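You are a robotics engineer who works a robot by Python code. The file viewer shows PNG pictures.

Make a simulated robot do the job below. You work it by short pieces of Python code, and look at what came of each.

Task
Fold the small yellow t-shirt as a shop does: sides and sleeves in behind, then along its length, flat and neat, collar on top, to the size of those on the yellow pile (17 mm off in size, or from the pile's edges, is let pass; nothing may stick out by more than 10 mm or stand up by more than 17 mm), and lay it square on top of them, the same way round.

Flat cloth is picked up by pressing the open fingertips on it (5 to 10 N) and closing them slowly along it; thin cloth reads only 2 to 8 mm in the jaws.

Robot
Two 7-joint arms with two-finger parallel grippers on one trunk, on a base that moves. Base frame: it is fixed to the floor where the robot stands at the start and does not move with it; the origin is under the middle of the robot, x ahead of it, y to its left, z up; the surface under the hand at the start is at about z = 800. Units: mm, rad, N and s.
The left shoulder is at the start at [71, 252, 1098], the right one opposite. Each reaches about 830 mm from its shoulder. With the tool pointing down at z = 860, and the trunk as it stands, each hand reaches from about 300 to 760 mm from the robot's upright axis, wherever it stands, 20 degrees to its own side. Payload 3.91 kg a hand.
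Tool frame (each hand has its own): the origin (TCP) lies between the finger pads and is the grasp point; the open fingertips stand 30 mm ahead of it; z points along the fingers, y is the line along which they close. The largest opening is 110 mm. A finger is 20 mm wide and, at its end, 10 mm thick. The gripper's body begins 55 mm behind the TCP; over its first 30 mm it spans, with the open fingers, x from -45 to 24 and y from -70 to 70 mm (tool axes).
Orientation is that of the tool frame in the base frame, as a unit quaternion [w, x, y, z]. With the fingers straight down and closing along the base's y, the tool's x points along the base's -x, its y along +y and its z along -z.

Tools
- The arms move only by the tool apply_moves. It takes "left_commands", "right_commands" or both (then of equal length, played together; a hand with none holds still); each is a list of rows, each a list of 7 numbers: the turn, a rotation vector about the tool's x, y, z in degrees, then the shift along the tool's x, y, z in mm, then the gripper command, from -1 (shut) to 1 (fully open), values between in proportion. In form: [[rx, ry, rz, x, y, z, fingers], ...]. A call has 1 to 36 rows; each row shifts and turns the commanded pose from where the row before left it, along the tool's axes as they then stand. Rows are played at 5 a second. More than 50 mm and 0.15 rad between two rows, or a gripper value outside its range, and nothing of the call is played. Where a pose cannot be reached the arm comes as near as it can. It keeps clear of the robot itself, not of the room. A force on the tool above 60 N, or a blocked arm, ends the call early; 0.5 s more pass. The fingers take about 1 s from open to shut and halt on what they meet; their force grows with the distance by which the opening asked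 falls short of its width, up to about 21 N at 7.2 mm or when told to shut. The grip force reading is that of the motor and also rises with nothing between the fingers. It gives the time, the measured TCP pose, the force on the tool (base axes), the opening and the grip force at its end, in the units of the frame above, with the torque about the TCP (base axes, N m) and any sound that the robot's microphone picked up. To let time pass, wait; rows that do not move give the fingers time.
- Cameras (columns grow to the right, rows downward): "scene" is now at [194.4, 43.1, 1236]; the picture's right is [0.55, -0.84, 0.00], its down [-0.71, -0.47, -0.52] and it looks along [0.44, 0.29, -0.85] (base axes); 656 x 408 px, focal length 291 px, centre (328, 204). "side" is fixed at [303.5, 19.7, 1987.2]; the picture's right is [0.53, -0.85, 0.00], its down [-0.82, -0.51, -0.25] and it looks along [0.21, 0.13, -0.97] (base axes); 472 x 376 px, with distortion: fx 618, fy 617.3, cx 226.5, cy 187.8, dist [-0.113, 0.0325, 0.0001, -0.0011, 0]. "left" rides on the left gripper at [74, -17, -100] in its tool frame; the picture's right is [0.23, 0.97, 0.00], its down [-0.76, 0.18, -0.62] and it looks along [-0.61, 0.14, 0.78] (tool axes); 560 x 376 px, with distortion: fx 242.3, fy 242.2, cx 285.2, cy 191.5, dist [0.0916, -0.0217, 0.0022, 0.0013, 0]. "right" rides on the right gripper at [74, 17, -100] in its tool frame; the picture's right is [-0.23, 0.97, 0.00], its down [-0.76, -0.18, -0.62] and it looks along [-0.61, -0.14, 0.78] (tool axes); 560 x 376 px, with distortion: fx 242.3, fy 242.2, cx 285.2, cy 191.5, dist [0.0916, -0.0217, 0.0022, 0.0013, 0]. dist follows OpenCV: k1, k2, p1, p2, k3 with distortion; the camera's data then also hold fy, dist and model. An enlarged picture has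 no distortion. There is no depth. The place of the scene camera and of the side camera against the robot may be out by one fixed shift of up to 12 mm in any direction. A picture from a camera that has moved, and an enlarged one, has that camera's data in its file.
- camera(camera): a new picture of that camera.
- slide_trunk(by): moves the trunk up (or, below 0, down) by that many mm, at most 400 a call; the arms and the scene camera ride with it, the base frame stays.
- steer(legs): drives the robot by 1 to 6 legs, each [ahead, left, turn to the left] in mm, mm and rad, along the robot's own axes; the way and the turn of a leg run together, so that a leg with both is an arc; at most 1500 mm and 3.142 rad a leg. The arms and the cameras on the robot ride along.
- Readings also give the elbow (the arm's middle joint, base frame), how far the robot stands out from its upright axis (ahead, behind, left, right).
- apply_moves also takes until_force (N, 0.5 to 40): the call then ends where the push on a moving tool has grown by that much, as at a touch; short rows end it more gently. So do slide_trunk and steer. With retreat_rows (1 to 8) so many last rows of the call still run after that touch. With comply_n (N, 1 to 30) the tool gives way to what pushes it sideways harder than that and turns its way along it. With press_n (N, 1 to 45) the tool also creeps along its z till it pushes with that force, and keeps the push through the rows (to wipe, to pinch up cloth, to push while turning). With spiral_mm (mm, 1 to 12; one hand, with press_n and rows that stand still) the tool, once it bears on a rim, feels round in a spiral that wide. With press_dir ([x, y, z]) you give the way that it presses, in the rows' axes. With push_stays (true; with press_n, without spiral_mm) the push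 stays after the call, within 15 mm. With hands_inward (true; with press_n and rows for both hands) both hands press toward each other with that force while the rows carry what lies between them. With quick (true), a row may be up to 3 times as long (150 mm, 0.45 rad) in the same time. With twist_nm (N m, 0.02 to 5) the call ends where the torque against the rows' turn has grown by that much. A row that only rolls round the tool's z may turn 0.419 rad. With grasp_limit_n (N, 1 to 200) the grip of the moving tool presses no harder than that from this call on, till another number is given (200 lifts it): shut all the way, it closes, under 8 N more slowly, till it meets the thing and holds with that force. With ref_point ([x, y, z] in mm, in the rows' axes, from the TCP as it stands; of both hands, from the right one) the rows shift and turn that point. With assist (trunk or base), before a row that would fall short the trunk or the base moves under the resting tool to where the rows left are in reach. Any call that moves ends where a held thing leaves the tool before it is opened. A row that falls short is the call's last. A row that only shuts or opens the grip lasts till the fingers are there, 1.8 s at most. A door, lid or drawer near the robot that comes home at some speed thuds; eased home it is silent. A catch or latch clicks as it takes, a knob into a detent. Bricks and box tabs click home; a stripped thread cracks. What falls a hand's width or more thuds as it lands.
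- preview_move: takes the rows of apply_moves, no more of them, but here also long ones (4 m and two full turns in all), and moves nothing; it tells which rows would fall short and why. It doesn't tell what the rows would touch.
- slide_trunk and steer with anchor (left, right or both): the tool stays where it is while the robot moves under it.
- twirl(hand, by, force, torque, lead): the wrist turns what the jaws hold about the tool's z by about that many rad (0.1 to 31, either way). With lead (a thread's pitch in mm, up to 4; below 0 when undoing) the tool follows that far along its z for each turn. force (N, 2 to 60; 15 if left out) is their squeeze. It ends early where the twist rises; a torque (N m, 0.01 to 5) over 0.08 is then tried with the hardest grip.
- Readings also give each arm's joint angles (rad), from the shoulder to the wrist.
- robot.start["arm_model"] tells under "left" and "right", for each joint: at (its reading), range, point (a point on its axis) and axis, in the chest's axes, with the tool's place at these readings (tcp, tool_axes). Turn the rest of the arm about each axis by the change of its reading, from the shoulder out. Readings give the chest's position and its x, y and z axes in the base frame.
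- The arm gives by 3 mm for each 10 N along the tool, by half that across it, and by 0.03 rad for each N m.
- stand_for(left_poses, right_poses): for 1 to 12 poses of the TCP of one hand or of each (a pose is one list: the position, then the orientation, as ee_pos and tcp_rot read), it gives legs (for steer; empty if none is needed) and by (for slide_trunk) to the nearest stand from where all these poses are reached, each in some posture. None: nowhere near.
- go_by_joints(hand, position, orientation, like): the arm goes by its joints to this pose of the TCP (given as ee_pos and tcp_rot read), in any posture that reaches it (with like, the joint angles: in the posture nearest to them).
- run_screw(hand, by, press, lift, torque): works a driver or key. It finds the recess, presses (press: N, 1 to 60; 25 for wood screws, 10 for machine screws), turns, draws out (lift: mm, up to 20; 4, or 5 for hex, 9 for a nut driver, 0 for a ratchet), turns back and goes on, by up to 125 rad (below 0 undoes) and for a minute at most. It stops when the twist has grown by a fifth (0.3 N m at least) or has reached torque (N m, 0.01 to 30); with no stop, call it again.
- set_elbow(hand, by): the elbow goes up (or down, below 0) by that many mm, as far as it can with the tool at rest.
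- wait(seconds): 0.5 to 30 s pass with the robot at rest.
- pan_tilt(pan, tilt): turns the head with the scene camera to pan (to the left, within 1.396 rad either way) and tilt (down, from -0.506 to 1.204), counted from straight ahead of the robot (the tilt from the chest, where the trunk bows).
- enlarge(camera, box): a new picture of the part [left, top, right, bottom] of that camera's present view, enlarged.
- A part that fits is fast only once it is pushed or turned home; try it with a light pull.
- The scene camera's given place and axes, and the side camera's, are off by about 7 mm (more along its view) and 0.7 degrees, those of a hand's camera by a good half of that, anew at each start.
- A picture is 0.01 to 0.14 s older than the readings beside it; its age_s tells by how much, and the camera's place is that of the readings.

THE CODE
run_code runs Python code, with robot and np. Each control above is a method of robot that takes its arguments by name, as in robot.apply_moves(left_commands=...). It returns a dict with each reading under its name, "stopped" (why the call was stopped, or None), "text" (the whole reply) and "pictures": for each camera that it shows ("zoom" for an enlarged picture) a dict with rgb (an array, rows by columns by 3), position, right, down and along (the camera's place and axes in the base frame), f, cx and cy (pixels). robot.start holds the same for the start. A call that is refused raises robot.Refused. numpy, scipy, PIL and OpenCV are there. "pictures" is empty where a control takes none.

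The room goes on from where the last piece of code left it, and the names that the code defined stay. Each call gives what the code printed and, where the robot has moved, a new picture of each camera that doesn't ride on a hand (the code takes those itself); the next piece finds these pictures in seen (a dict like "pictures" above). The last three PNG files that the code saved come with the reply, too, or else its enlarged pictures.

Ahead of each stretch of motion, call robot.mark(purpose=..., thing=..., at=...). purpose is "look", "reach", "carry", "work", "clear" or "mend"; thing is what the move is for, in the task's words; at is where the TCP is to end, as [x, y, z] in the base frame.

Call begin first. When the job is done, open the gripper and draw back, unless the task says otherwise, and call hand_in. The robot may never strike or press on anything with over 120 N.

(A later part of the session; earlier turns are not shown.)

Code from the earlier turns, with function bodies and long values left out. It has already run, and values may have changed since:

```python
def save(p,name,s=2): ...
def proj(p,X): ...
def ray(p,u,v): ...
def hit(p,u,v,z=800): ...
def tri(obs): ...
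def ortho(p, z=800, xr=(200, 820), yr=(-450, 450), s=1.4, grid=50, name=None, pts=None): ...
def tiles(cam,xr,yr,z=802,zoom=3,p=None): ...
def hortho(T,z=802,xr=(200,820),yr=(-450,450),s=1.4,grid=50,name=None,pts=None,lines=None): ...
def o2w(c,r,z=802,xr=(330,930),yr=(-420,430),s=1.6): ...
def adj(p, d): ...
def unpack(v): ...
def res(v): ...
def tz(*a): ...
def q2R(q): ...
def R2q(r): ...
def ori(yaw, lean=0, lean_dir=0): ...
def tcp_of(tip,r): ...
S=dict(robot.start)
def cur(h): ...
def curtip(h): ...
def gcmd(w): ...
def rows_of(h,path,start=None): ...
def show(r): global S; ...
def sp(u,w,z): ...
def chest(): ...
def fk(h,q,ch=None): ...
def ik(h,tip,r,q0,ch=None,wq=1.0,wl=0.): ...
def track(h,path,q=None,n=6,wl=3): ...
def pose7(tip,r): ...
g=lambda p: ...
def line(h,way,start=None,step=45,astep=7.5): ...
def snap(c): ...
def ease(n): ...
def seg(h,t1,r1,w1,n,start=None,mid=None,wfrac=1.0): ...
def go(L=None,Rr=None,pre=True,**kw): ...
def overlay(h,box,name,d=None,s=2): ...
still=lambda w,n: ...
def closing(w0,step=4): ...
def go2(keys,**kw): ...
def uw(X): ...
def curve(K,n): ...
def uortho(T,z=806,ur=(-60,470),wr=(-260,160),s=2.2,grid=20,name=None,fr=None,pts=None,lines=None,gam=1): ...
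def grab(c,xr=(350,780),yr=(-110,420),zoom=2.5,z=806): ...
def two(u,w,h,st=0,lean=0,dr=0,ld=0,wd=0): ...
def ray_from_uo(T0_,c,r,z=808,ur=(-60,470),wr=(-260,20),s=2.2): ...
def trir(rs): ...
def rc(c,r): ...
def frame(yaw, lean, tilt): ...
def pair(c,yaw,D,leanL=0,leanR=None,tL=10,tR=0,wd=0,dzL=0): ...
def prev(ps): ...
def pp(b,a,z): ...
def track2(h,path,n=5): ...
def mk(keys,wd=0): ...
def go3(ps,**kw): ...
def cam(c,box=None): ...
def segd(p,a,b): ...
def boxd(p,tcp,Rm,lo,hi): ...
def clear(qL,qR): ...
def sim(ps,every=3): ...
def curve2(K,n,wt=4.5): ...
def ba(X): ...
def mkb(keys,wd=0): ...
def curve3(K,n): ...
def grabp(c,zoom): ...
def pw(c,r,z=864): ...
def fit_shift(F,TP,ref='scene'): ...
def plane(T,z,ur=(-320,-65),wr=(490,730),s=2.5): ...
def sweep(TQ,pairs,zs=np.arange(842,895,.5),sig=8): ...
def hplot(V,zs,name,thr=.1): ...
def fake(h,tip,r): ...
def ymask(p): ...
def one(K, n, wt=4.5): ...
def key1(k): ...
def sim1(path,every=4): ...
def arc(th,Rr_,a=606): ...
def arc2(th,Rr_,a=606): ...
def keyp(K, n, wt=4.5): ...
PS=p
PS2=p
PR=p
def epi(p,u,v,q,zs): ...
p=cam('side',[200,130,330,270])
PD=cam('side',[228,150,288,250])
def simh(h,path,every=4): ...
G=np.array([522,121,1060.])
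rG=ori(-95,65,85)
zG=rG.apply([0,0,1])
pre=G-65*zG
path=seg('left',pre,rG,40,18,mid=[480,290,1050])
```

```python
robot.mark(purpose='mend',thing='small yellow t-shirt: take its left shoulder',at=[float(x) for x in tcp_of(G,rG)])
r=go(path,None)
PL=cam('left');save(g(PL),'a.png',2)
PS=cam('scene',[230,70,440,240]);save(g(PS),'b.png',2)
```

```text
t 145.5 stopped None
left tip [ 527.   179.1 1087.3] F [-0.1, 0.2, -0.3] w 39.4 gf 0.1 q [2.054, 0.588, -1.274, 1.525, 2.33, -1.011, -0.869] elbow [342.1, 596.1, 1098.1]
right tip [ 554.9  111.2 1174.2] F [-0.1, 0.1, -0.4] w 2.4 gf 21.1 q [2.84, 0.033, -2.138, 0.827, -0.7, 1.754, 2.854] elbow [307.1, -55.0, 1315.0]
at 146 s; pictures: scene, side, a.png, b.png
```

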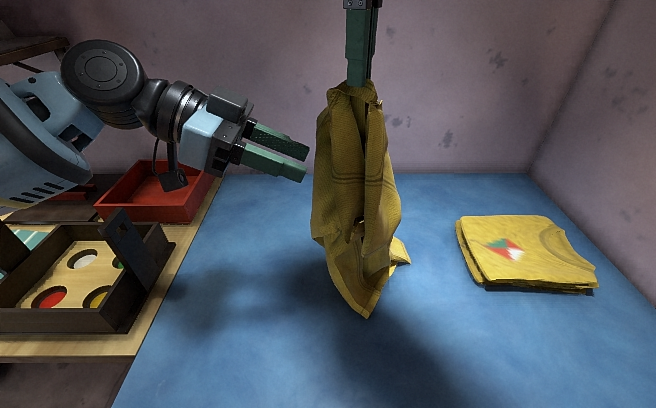

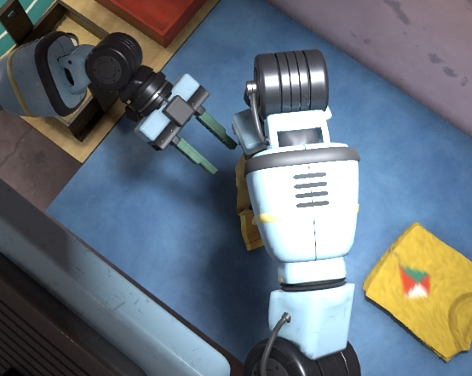

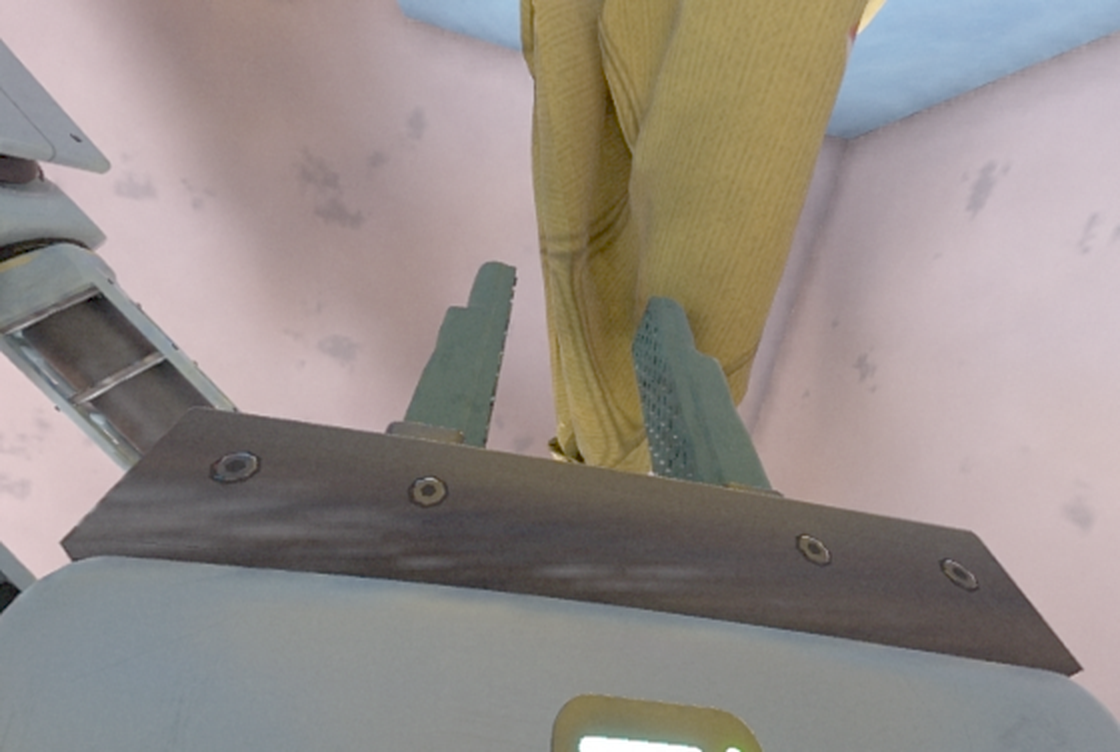

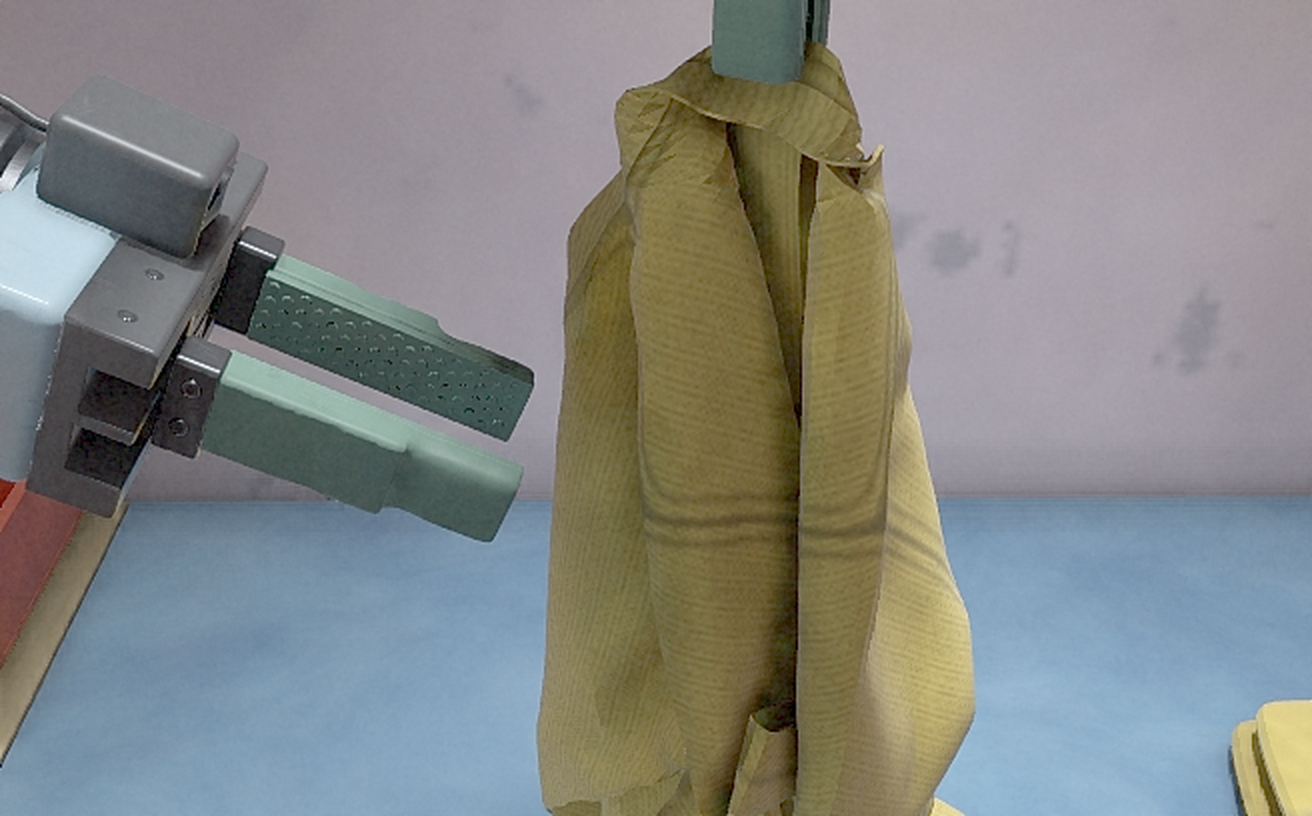

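```python
X,e=tri([(PS,646/2,508/2),(PL,584/2,238/2)]);print(X,e)
for nm,uv in dict(left_sil=(541,245),edge=(584,238),gap=(628,200),bodyedge=(632,240)).items():
    d=ray(PL,uv[0]/2,uv[1]/2);print(nm,[(PL['position']+d*(y-PL['position'][1])/d[1]).round(0) for y in (165,145,130,118)])
PLz=cam('left',[230,40,370,200]);save(g(PLz),'a.png',2)
```

```text
[ 526.442  144.713 1062.926] [1.485352856209853, 1.4853528562096774]
left_sil [array([ 512.,  165., 1068.]), array([ 511.,  145., 1067.]), array([ 510.,  130., 1067.]), array([ 510.,  118., 1066.])]
edge [array([ 525.,  165., 1063.]), array([ 526.,  145., 1062.]), array([ 526.,  130., 1061.]), array([ 526.,  118., 1060.])]
gap [array([ 536.,  165., 1049.]), array([ 538.,  145., 1046.]), array([ 540.,  130., 1044.]), array([ 541.,  118., 1042.])]
bodyedge [array([ 540.,  165., 1061.]), array([ 543.,  145., 1059.]), array([ 544.,  130., 1058.]), array([ 546.,  118., 1057.])]
at 146 s; pictures: a.png
```

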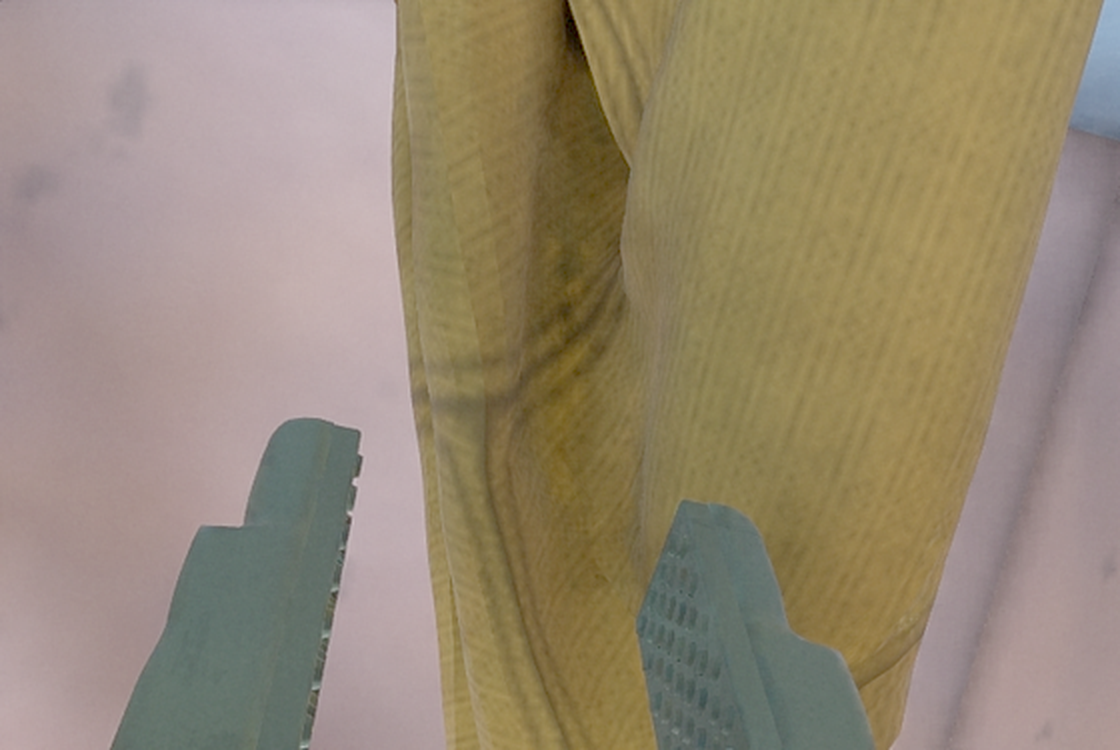

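```python
G=np.array([517.5,124,1056.])
path=seg('left',G,rG,30,7,mid=[519,162,1074],wfrac=.4)
r=go(path+[(G,rG,30)],None)
PL=cam('left',[200,40,400,240]);save(g(PL),'a.png',1.5)
r=show(robot.apply_moves(left_commands=[[0,0,0,0,0,0,gcmd(18)]]+still(0,3)))
PL=cam('left',[200,40,400,240]);save(g(PL),'b.png',1.5)
PS=cam('scene',[230,70,440,240]);save(g(PS),'c.png',1.6)
```

```text
t 147.5 stopped None
left tip [ 518.3  123.9 1056. ] F [-0.2, 0.0, 0.2] w 30.2 gf 0.1 q [2.051, 0.494, -1.346, 1.545, 2.279, -0.88, -0.833] elbow [356.8, 567.0, 1087.8]
right tip [ 554.6  110.8 1174.8] F [0.0, 0.2, -0.5] w 2.4 gf 20.6 q [2.848, 0.028, -2.138, 0.812, -0.696, 1.77, 2.857] elbow [307.3, -52.8, 1311.9]
t 158.3 stopped None
left tip [ 517.4  124.1 1056.3] F [-0.2, 0.1, 0.0] w 3.0 gf 3.5 q [2.051, 0.496, -1.346, 1.548, 2.278, -0.878, -0.831] elbow [356.8, 567.0, 1087.8]
right tip [ 554.5  110.9 1174.9] F [0.0, 0.0, -0.3] w 2.4 gf 21.0 q [2.848, 0.028, -2.138, 0.812, -0.696, 1.77, 2.857] elbow [307.3, -52.8, 1311.9]
at 158 s; pictures: scene, side, a.png, b.png, c.png
```

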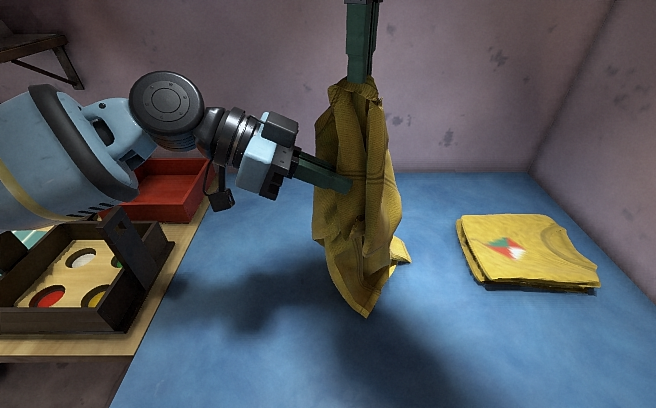

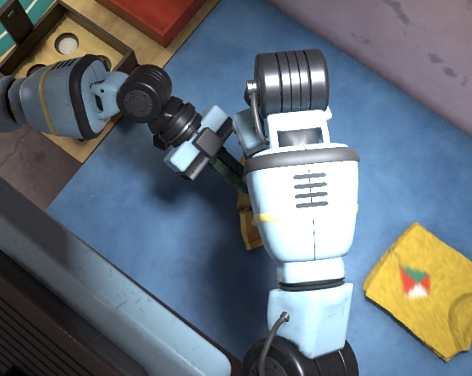

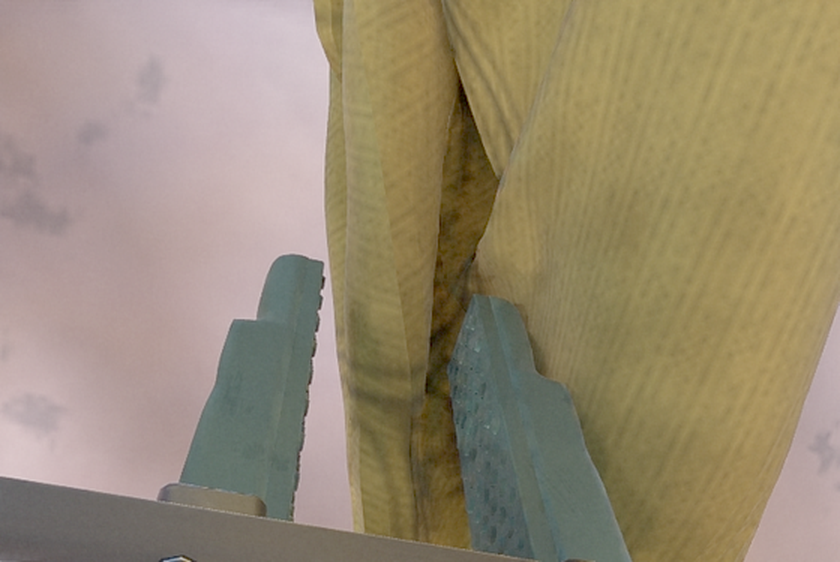

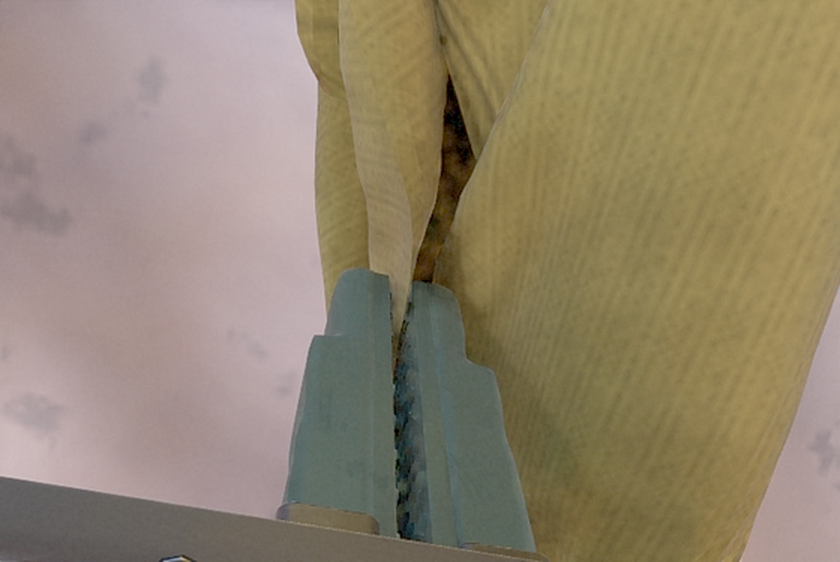

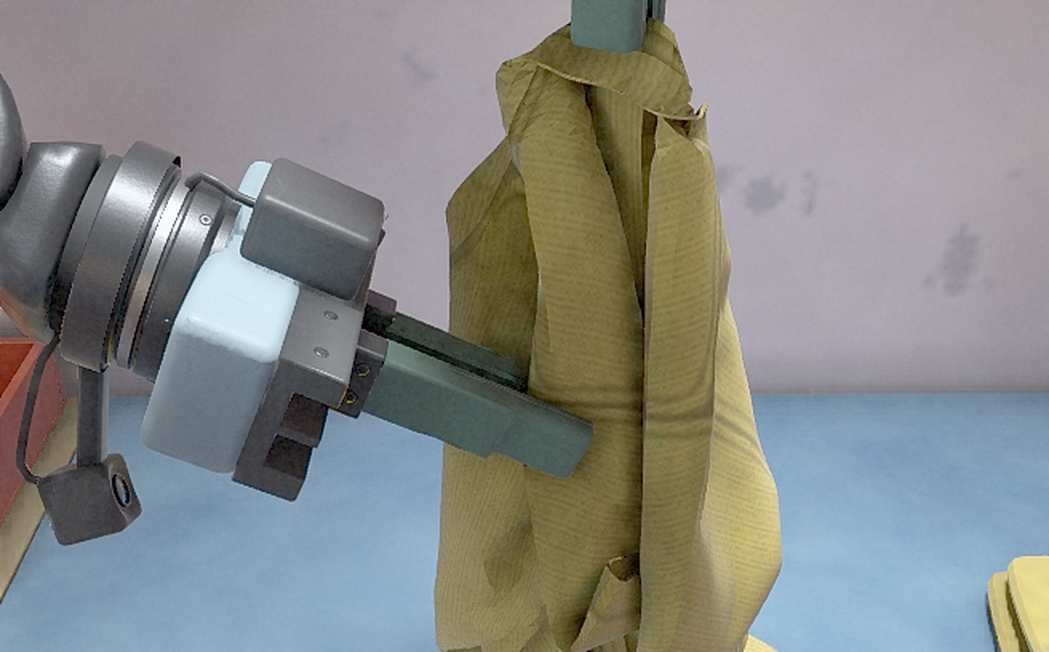

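```python
Lp=seg('left',[535,158,1212],ori(-95,52,85),0,18,mid=[520,260,1130])
Rp=seg('right',[545,95,1097],ori(-276,55,-95),0,18,mid=[552,85,1145])
print([round(np.linalg.norm(a[0]-b[0])) for a,b in zip(Lp,Rp)])
sim(list(zip(Lp,Rp)),4)
robot.mark(purpose='mend',thing='small yellow t-shirt: hang it from its left shoulder',at=[float(x) for x in tcp_of(Lp[-1][0],Lp[-1][1])])
r=go(Lp,Rp)
PS=cam('scene',[200,20,500,330]);save(g(PS),'a.png',2)
PR=cam('right');save(g(PR),'b.png',1.6)
```

```text
[120, 115, 111, 108, 106, 106, 107, 109, 110, 112, 113, 115, 116, 119, 121, 124, 128, 132]
3 [ 519.  164. 1082.] [ 553.  103. 1164.] camL,camR,wall,elbow 227 215 306 [ 307. -118. 1307.] err 0.0 0.0 qR [ 2.83  0.23 -1.99  1.06 -0.77  1.6   2.87]
7 [ 522.  197. 1121.] [ 552.   95. 1146.] camL,camR,wall,elbow 250 250 232 [ 306. -192. 1276.] err 0.0 0.0 qR [ 2.74  0.46 -1.84  1.3  -0.83  1.39  2.81]
11 [ 527.  198. 1164.] [ 549.   92. 1124.] camL,camR,wall,elbow 263 279 176 [ 303. -248. 1227.] err 0.0 0.0 qR [ 2.6   0.65 -1.73  1.48 -0.82  1.18  2.64]
15 [ 533.  172. 1200.] [ 546.   94. 1104.] camL,camR,wall,elbow 254 294 147 [ 300. -277. 1182.] err 0.0 0.0 qR [ 2.44  0.76 -1.63  1.56 -0.75  1.04  2.43]
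17 [ 535.  158. 1212.] [ 545.   95. 1097.] camL,camR,wall,elbow 250 297 140 [ 300. -283. 1166.] err 0.0 0.0 qR [ 2.38  0.78 -1.6   1.58 -0.72  1.    2.34]
t 162.4 stopped None
left tip [ 534.6  158.2 1212.2] F [0.1, 0.3, -1.0] w 3.0 gf 3.7 q [2.416, 0.354, -1.299, 1.166, 2.313, -1.339, -0.693] elbow [353.1, 523.0, 1206.1]
right tip [ 544.8   94.6 1096.9] F [-1.3, 1.4, -0.5] w 0.0 gf 16.2 q [2.519, 0.768, -1.812, 1.574, -0.56, 0.944, 2.241] elbow [292.0, -280.1, 1196.9]
at 163 s; pictures: scene, side, a.png, b.png
```

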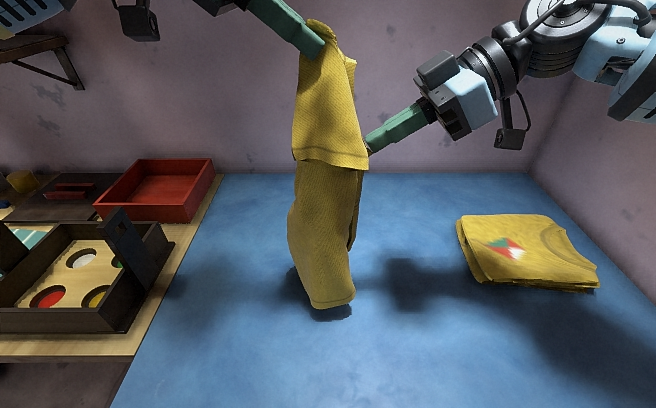

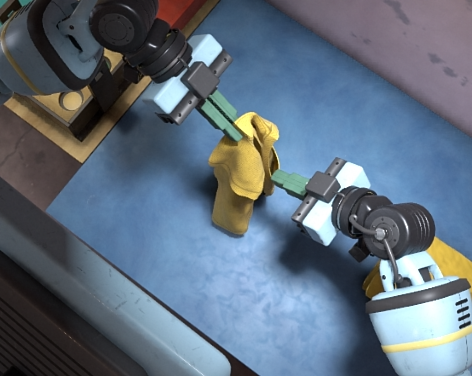

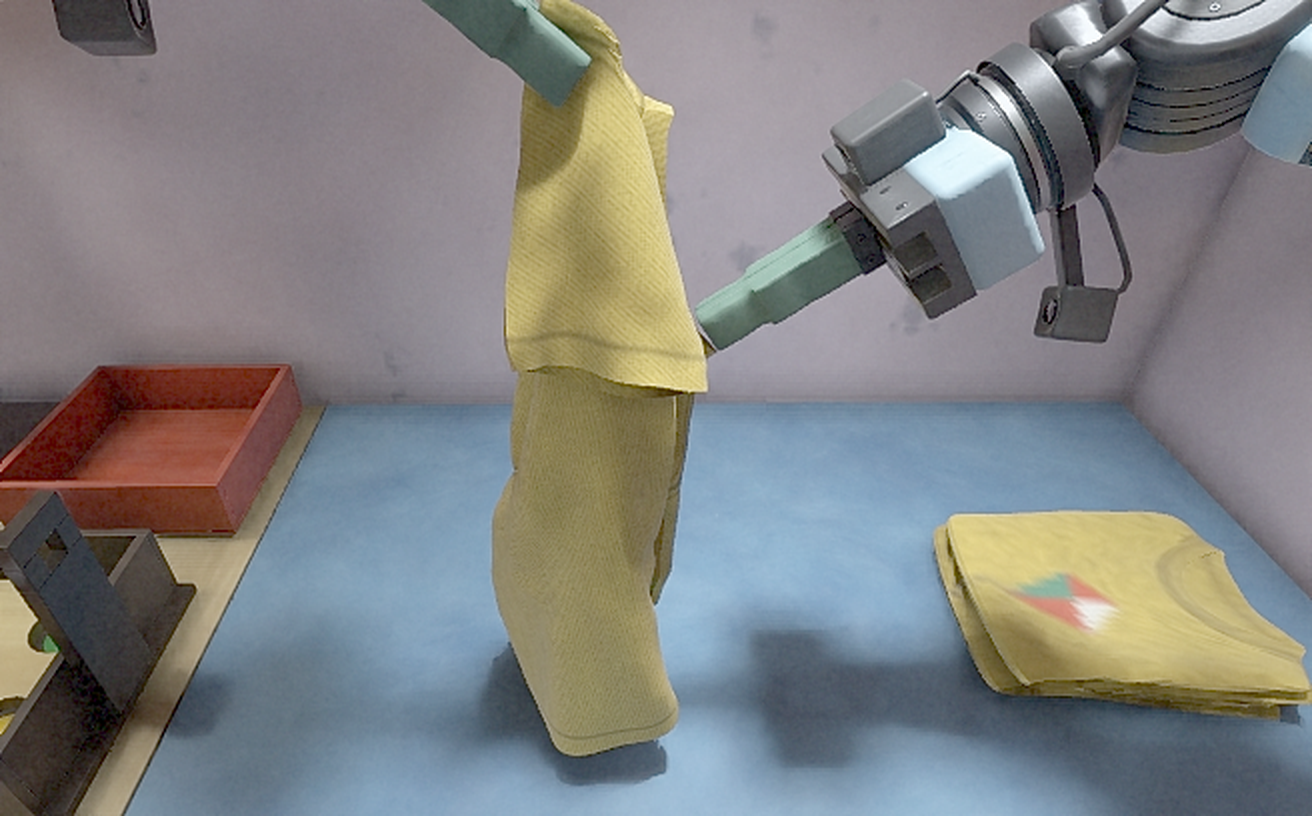

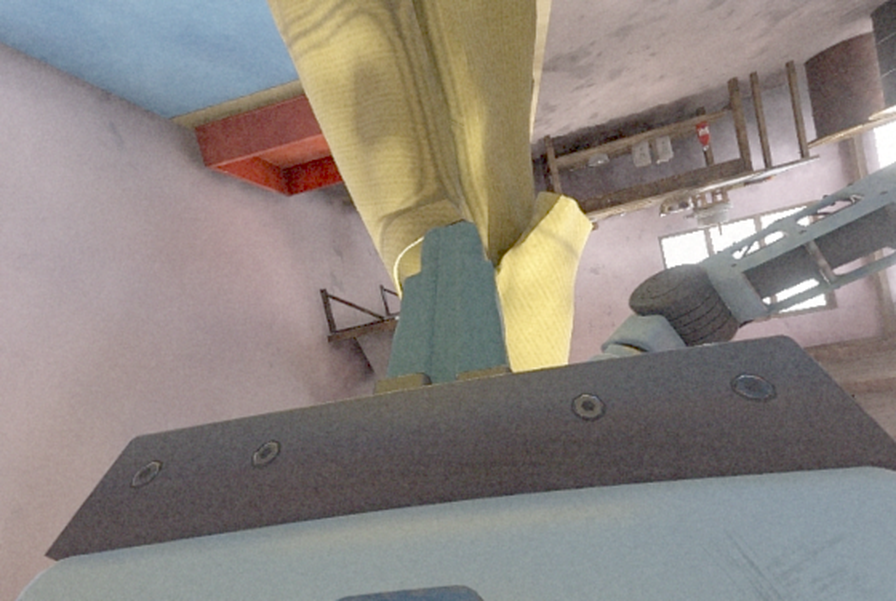

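```python
print(gcmd(0),r['text'][:900])
PS=cam('scene',[280,120,400,300]);save(g(PS),'a.png',2)
PD=cam('side',[200,100,310,245]);save(g(PD),'b.png',2)
PR=cam('right',[150,0,400,170]);save(g(PR),'c.png',2)
```

```text
-1.0 t: 162.4
left_ee_pos: [536.5, 181.7, 1230.7]
left_tcp_rot: [0.297, 0.662, 0.609, -0.322]
left_ft_force: [0.1, 0.3, -1.0]
left_wrist_torque: [-0.08, -0.03, -0.02]
left_width: 3.0
left_gripper_force: 3.7
left_joint angles: [2.416, 0.354, -1.299, 1.166, 2.313, -1.339, -0.693]
left_elbow: [353.1, 523.0, 1206.1]
right_ee_pos: [542.7, 70.2, 1114.3]
right_tcp_rot: [0.335, -0.594, 0.661, 0.313]
right_ft_force: [-1.3, 1.4, -0.5]
right_wrist_torque: [-0.09, -0.11, -0.15]
right_width: 0.0
right_gripper_force: 16.2
right_joint angles: [2.519, 0.768, -1.812, 1.574, -0.56, 0.944, 2.241]
right_elbow: [292.0, -280.1, 1196.9]
left joints allow a turn about the tool's z of: [2.443, -3.84]
right joints allow a turn about the tool's z of: [1.222, -5.585]
trunk travel left (down, up): [-361.0, 153.0]
robot x, y, heading: [-23.2, 180.2, 0.007]
stands out: [620.0, 300.0, 420.0, 540.0]
chest position: [33.9, 18
at 163 s; pictures: a.png, b.png, c.png
```

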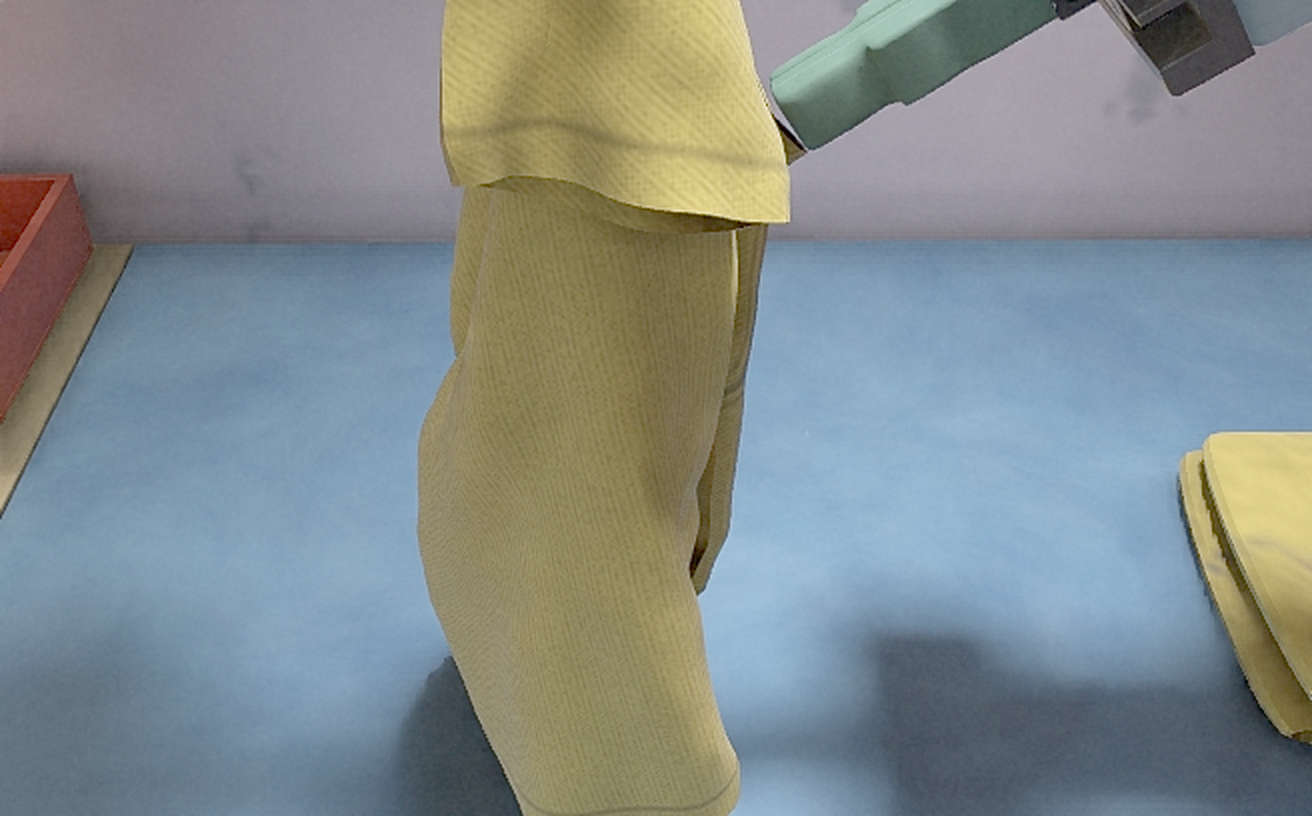

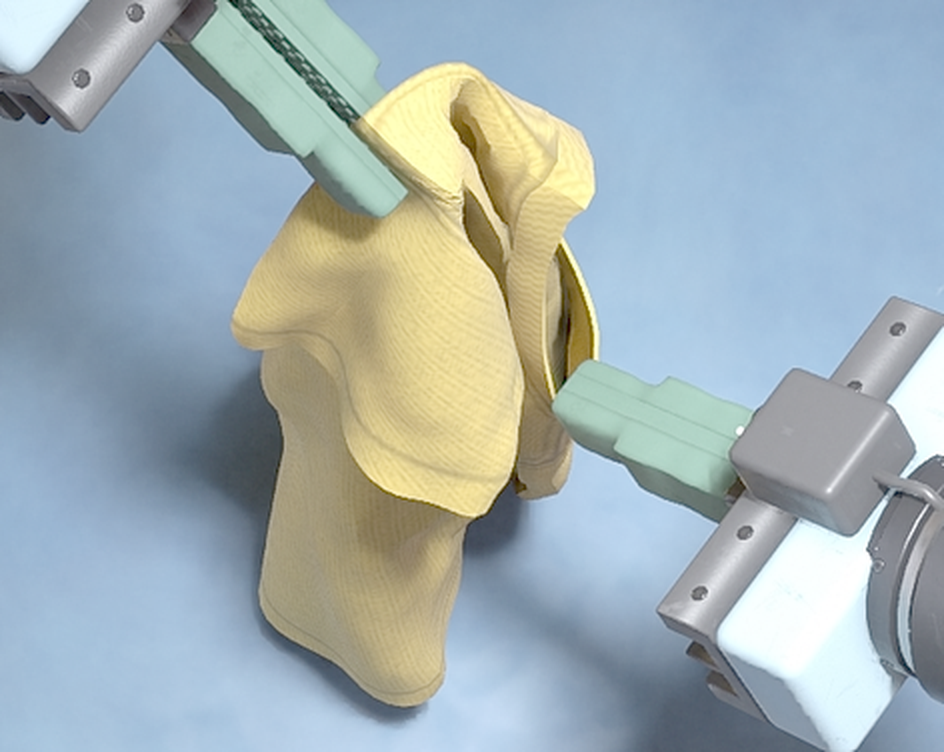

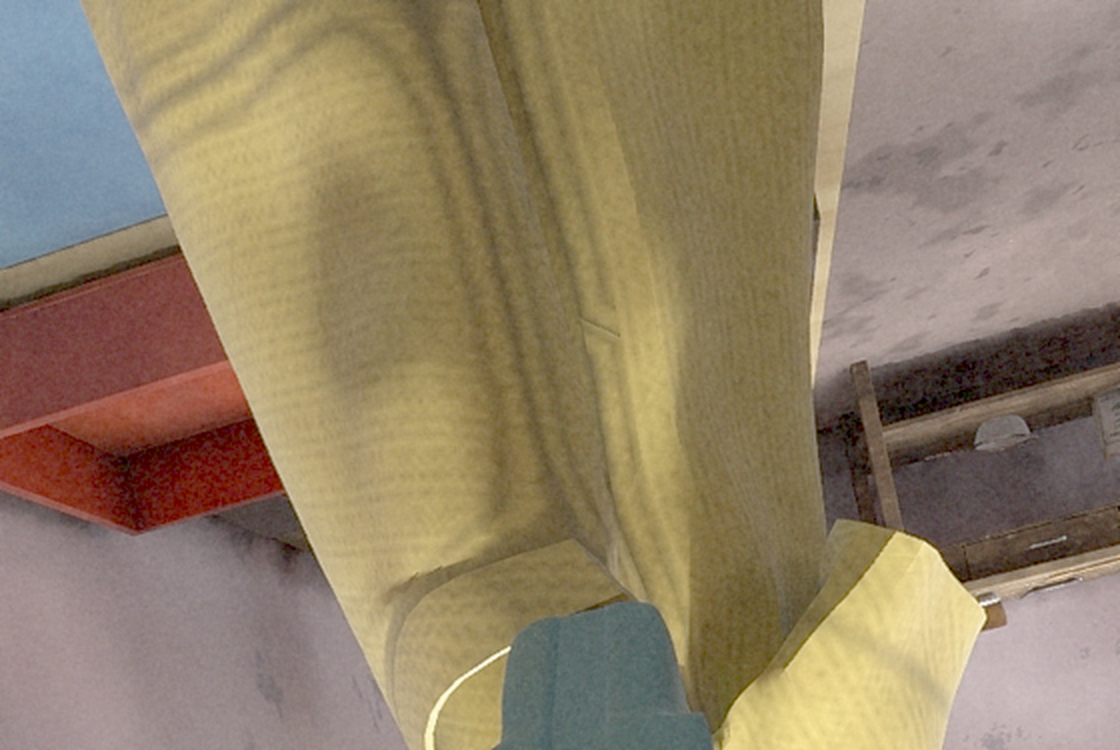

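```python
print('shoulder',tri([(PS,728/2,392/2),(PD,530/2,470/2)]))
print('sleeve tip',tri([(PS,700/2,590/2),(PD,522/2,495/2)]))
print('neck seam',[hit(PR,590/2,525/2,z).round(0) for z in (1070,1075,1080)])
for uv in ((440,0),(480,0),(520,0),(600,0),(820,0),(330,30),(150,120),(500,300),(580,300)):
    d=ray(PR,uv[0]/2,uv[1]/2);print(uv,[(PR['position']+d*(y-PR['position'][1])/d[1]).round(0) for y in (100,108,116,130)])
for uv in ((525,470),(570,455),(545,497),(515,470),(470,520),(445,680)): print(uv,[hit(PD,uv[0]/2,uv[1]/2,z).round(0) for z in (880,940,1000)])
print([hit(PS,730/2,392/2,z).round(0) for z in (980,990,1000,1010)])
```

```text
shoulder (array([542.536, 106.727, 993.593]), [1.3527625065013196, 1.3527625065013493])
sleeve tip (array([560.314, 111.291, 878.029]), [1.2877515810420501, 1.2877515810420537])
neck seam [array([ 547.,  118., 1070.]), array([ 543.,   98., 1075.]), array([ 539.,   78., 1080.])]
(440, 0) [array([ 549.,  100., 1000.]), array([551., 108., 994.]), array([553., 116., 989.]), array([557., 130., 978.])]
(480, 0) [array([ 544.,  100., 1002.]), array([545., 108., 997.]), array([547., 116., 991.]), array([550., 130., 981.])]
(520, 0) [array([ 538.,  100., 1004.]), array([540., 108., 999.]), array([541., 116., 993.]), array([544., 130., 983.])]
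(600, 0) [array([ 528.,  100., 1008.]), array([ 529.,  108., 1003.]), array([530., 116., 997.]), array([531., 130., 988.])]
(820, 0) [array([ 501.,  100., 1018.]), array([ 500.,  108., 1013.]), array([ 500.,  116., 1008.]), array([ 498.,  130., 1000.])]
(330, 30) [array([566., 100., 999.]), array([569., 108., 992.]), array([571., 116., 986.]), array([576., 130., 976.])]
(150, 120) [array([ 596.,  100., 1001.]), array([600., 108., 995.]), array([605., 116., 989.]), array([612., 130., 979.])]
(500, 300) [array([ 550.,  100., 1041.]), array([ 552.,  108., 1038.]), array([ 553.,  116., 1034.]), array([ 557.,  130., 1027.])]
(580, 300) [array([ 539.,  100., 1045.]), array([ 540.,  108., 1041.]), array([ 541.,  116., 1038.]), array([ 544.,  130., 1031.])]
(525, 470) [array([569., 116., 880.]), array([554., 111., 940.]), array([ 540.,  106., 1000.])]
(570, 455) [array([582., 105., 880.]), array([567., 101., 940.]), array([ 551.,   97., 1000.])]
(545, 497) [array([564., 105., 880.]), array([550., 101., 940.]), array([ 535.,   96., 1000.])]
(515, 470) [array([567., 119., 880.]), array([552., 114., 940.]), array([ 538.,  109., 1000.])]
(470, 520) [array([543., 123., 880.]), array([529., 118., 940.]), array([ 516.,  113., 1000.])]
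(445, 680) [array([488., 101., 880.]), array([478.,  97., 940.]), array([ 468.,   93., 1000.])]
[array([559., 104., 980.]), array([547., 106., 990.]), array([ 536.,  109., 1000.]), array([ 524.,  111., 1010.])]
at 163 s; pictures: none, as the robot has not moved
```

```python
Lp=seg('left',[510,205,1200],ori(-90,-8,85),0,14)
Rp=seg('right',[515,85,1010],ori(-276,62,-95),36,14,mid=[530,65,1070])
sim(list(zip(Lp,Rp)),4)
robot.mark(purpose='mend',thing='small yellow t-shirt: take its other shoulder',at=[float(x) for x in tcp_of(Rp[-1][0],Rp[-1][1])])
r=go(Lp,Rp)
PS=cam('scene',[170,20,420,340]);save(g(PS),'a.png',2)
PR=cam('right');save(g(PR),'b.png',2)
```

```text
3 [ 529.  169. 1209.] [ 538.   83. 1082.] camL,camR,wall,elbow 278 314 127 [ 285. -296. 1178.] err 0.0 0.0 qR [ 2.46  0.83 -1.77  1.63 -0.59  0.92  2.23]
7 [ 520.  186. 1205.] [ 527.   77. 1054.] camL,camR,wall,elbow 306 325 110 [ 276. -311. 1155.] err 0.0 0.0 qR [ 2.37  0.9  -1.74  1.71 -0.6   0.86  2.18]
11 [ 512.  200. 1201.] [ 518.   82. 1022.] camL,camR,wall,elbow 322 329 103 [ 273. -318. 1133.] err 0.0 0.0 qR [ 2.28  0.93 -1.73  1.77 -0.61  0.78  2.12]
13 [ 510.  205. 1200.] [ 515.   85. 1010.] camL,camR,wall,elbow 326 330 102 [ 273. -319. 1126.] err 0.0 0.0 qR [ 2.24  0.93 -1.72  1.79 -0.61  0.75  2.1 ]
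t 166.6 stopped None
left tip [ 510.   204.5 1200.6] F [0.1, 0.0, -0.7] w 3.0 gf 3.6 q [2.754, -0.072, -1.689, 0.768, 2.059, -2.023, -0.71] elbow [312.8, 381.0, 1296.9]
right tip [ 515.1   85.5 1009.7] F [-1.4, 1.7, -0.9] w 35.9 gf 0.0 q [2.295, 0.925, -1.792, 1.787, -0.553, 0.728, 2.058] elbow [273.0, -317.8, 1135.1]
at 167 s; pictures: scene, side, a.png, b.png
```

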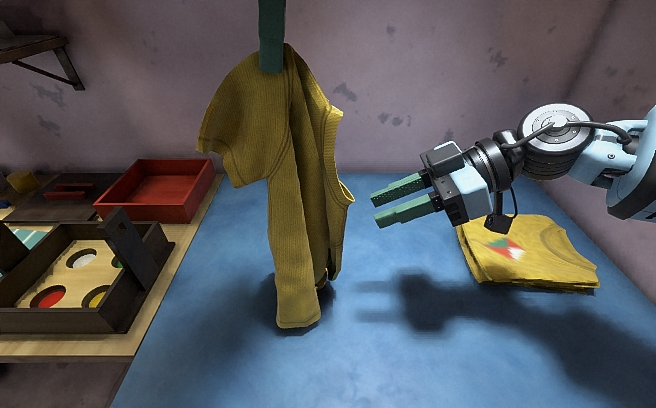

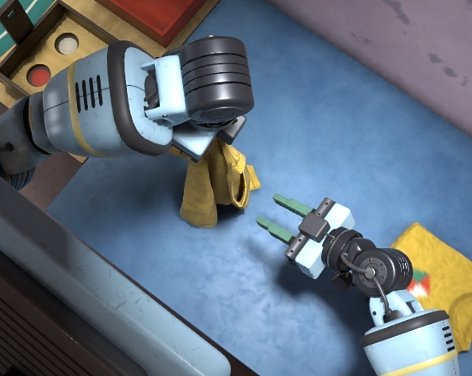

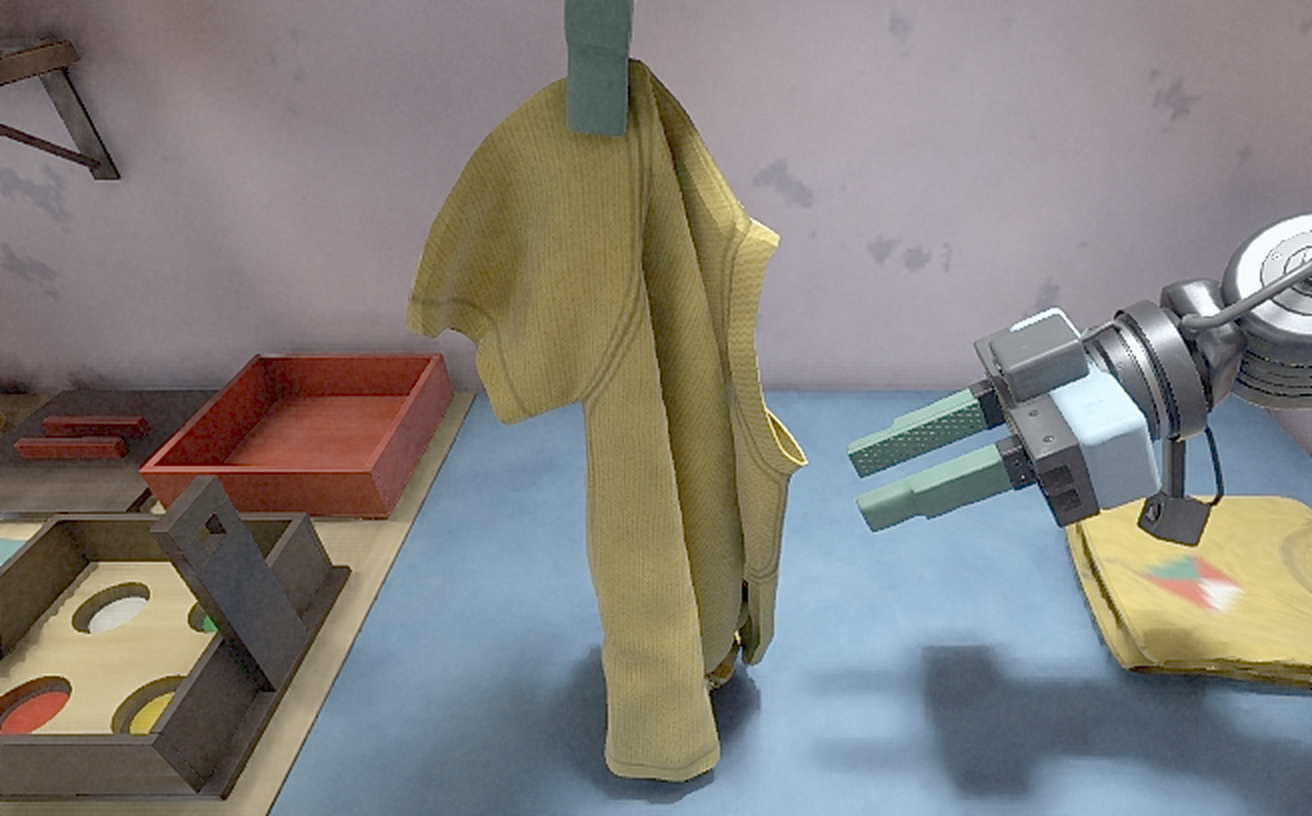

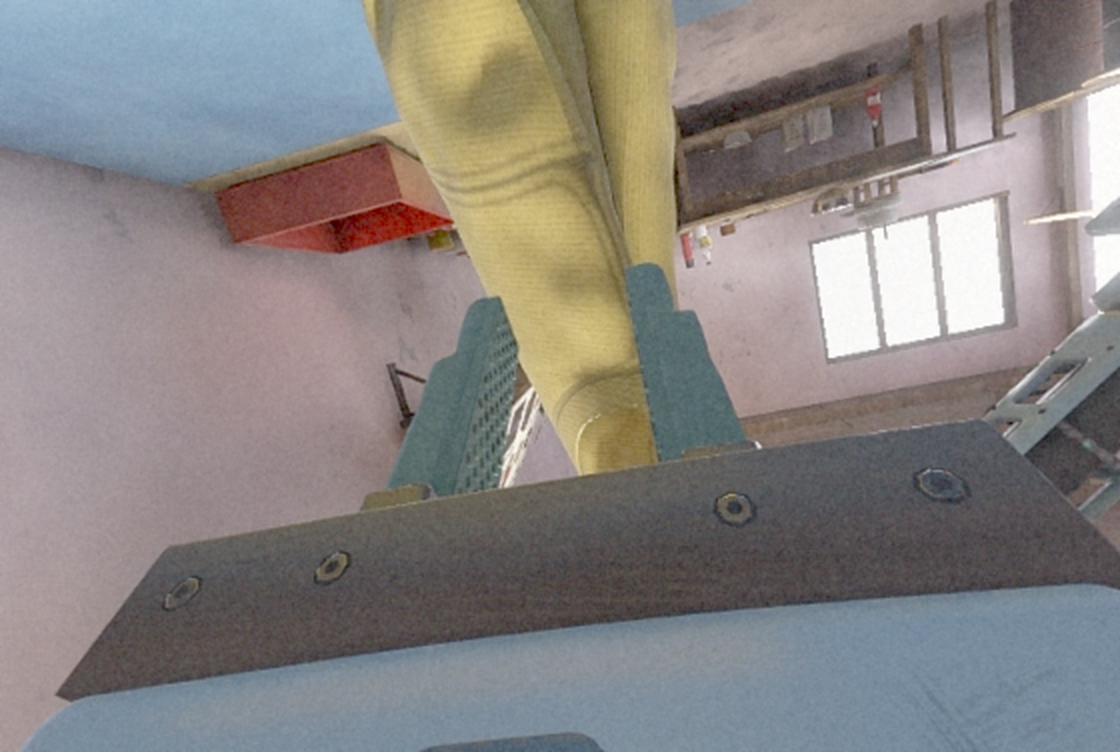

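```python
PS=cam('scene',[290,185,380,295]);save(g(PS),'a.png',2)
PD=cam('side',[195,150,275,230]);save(g(PD),'b.png',2)
PR=cam('right',[180,0,360,170]);save(g(PR),'c.png',2)
```

```text
at 168 s; pictures: a.png, b.png, c.png
```

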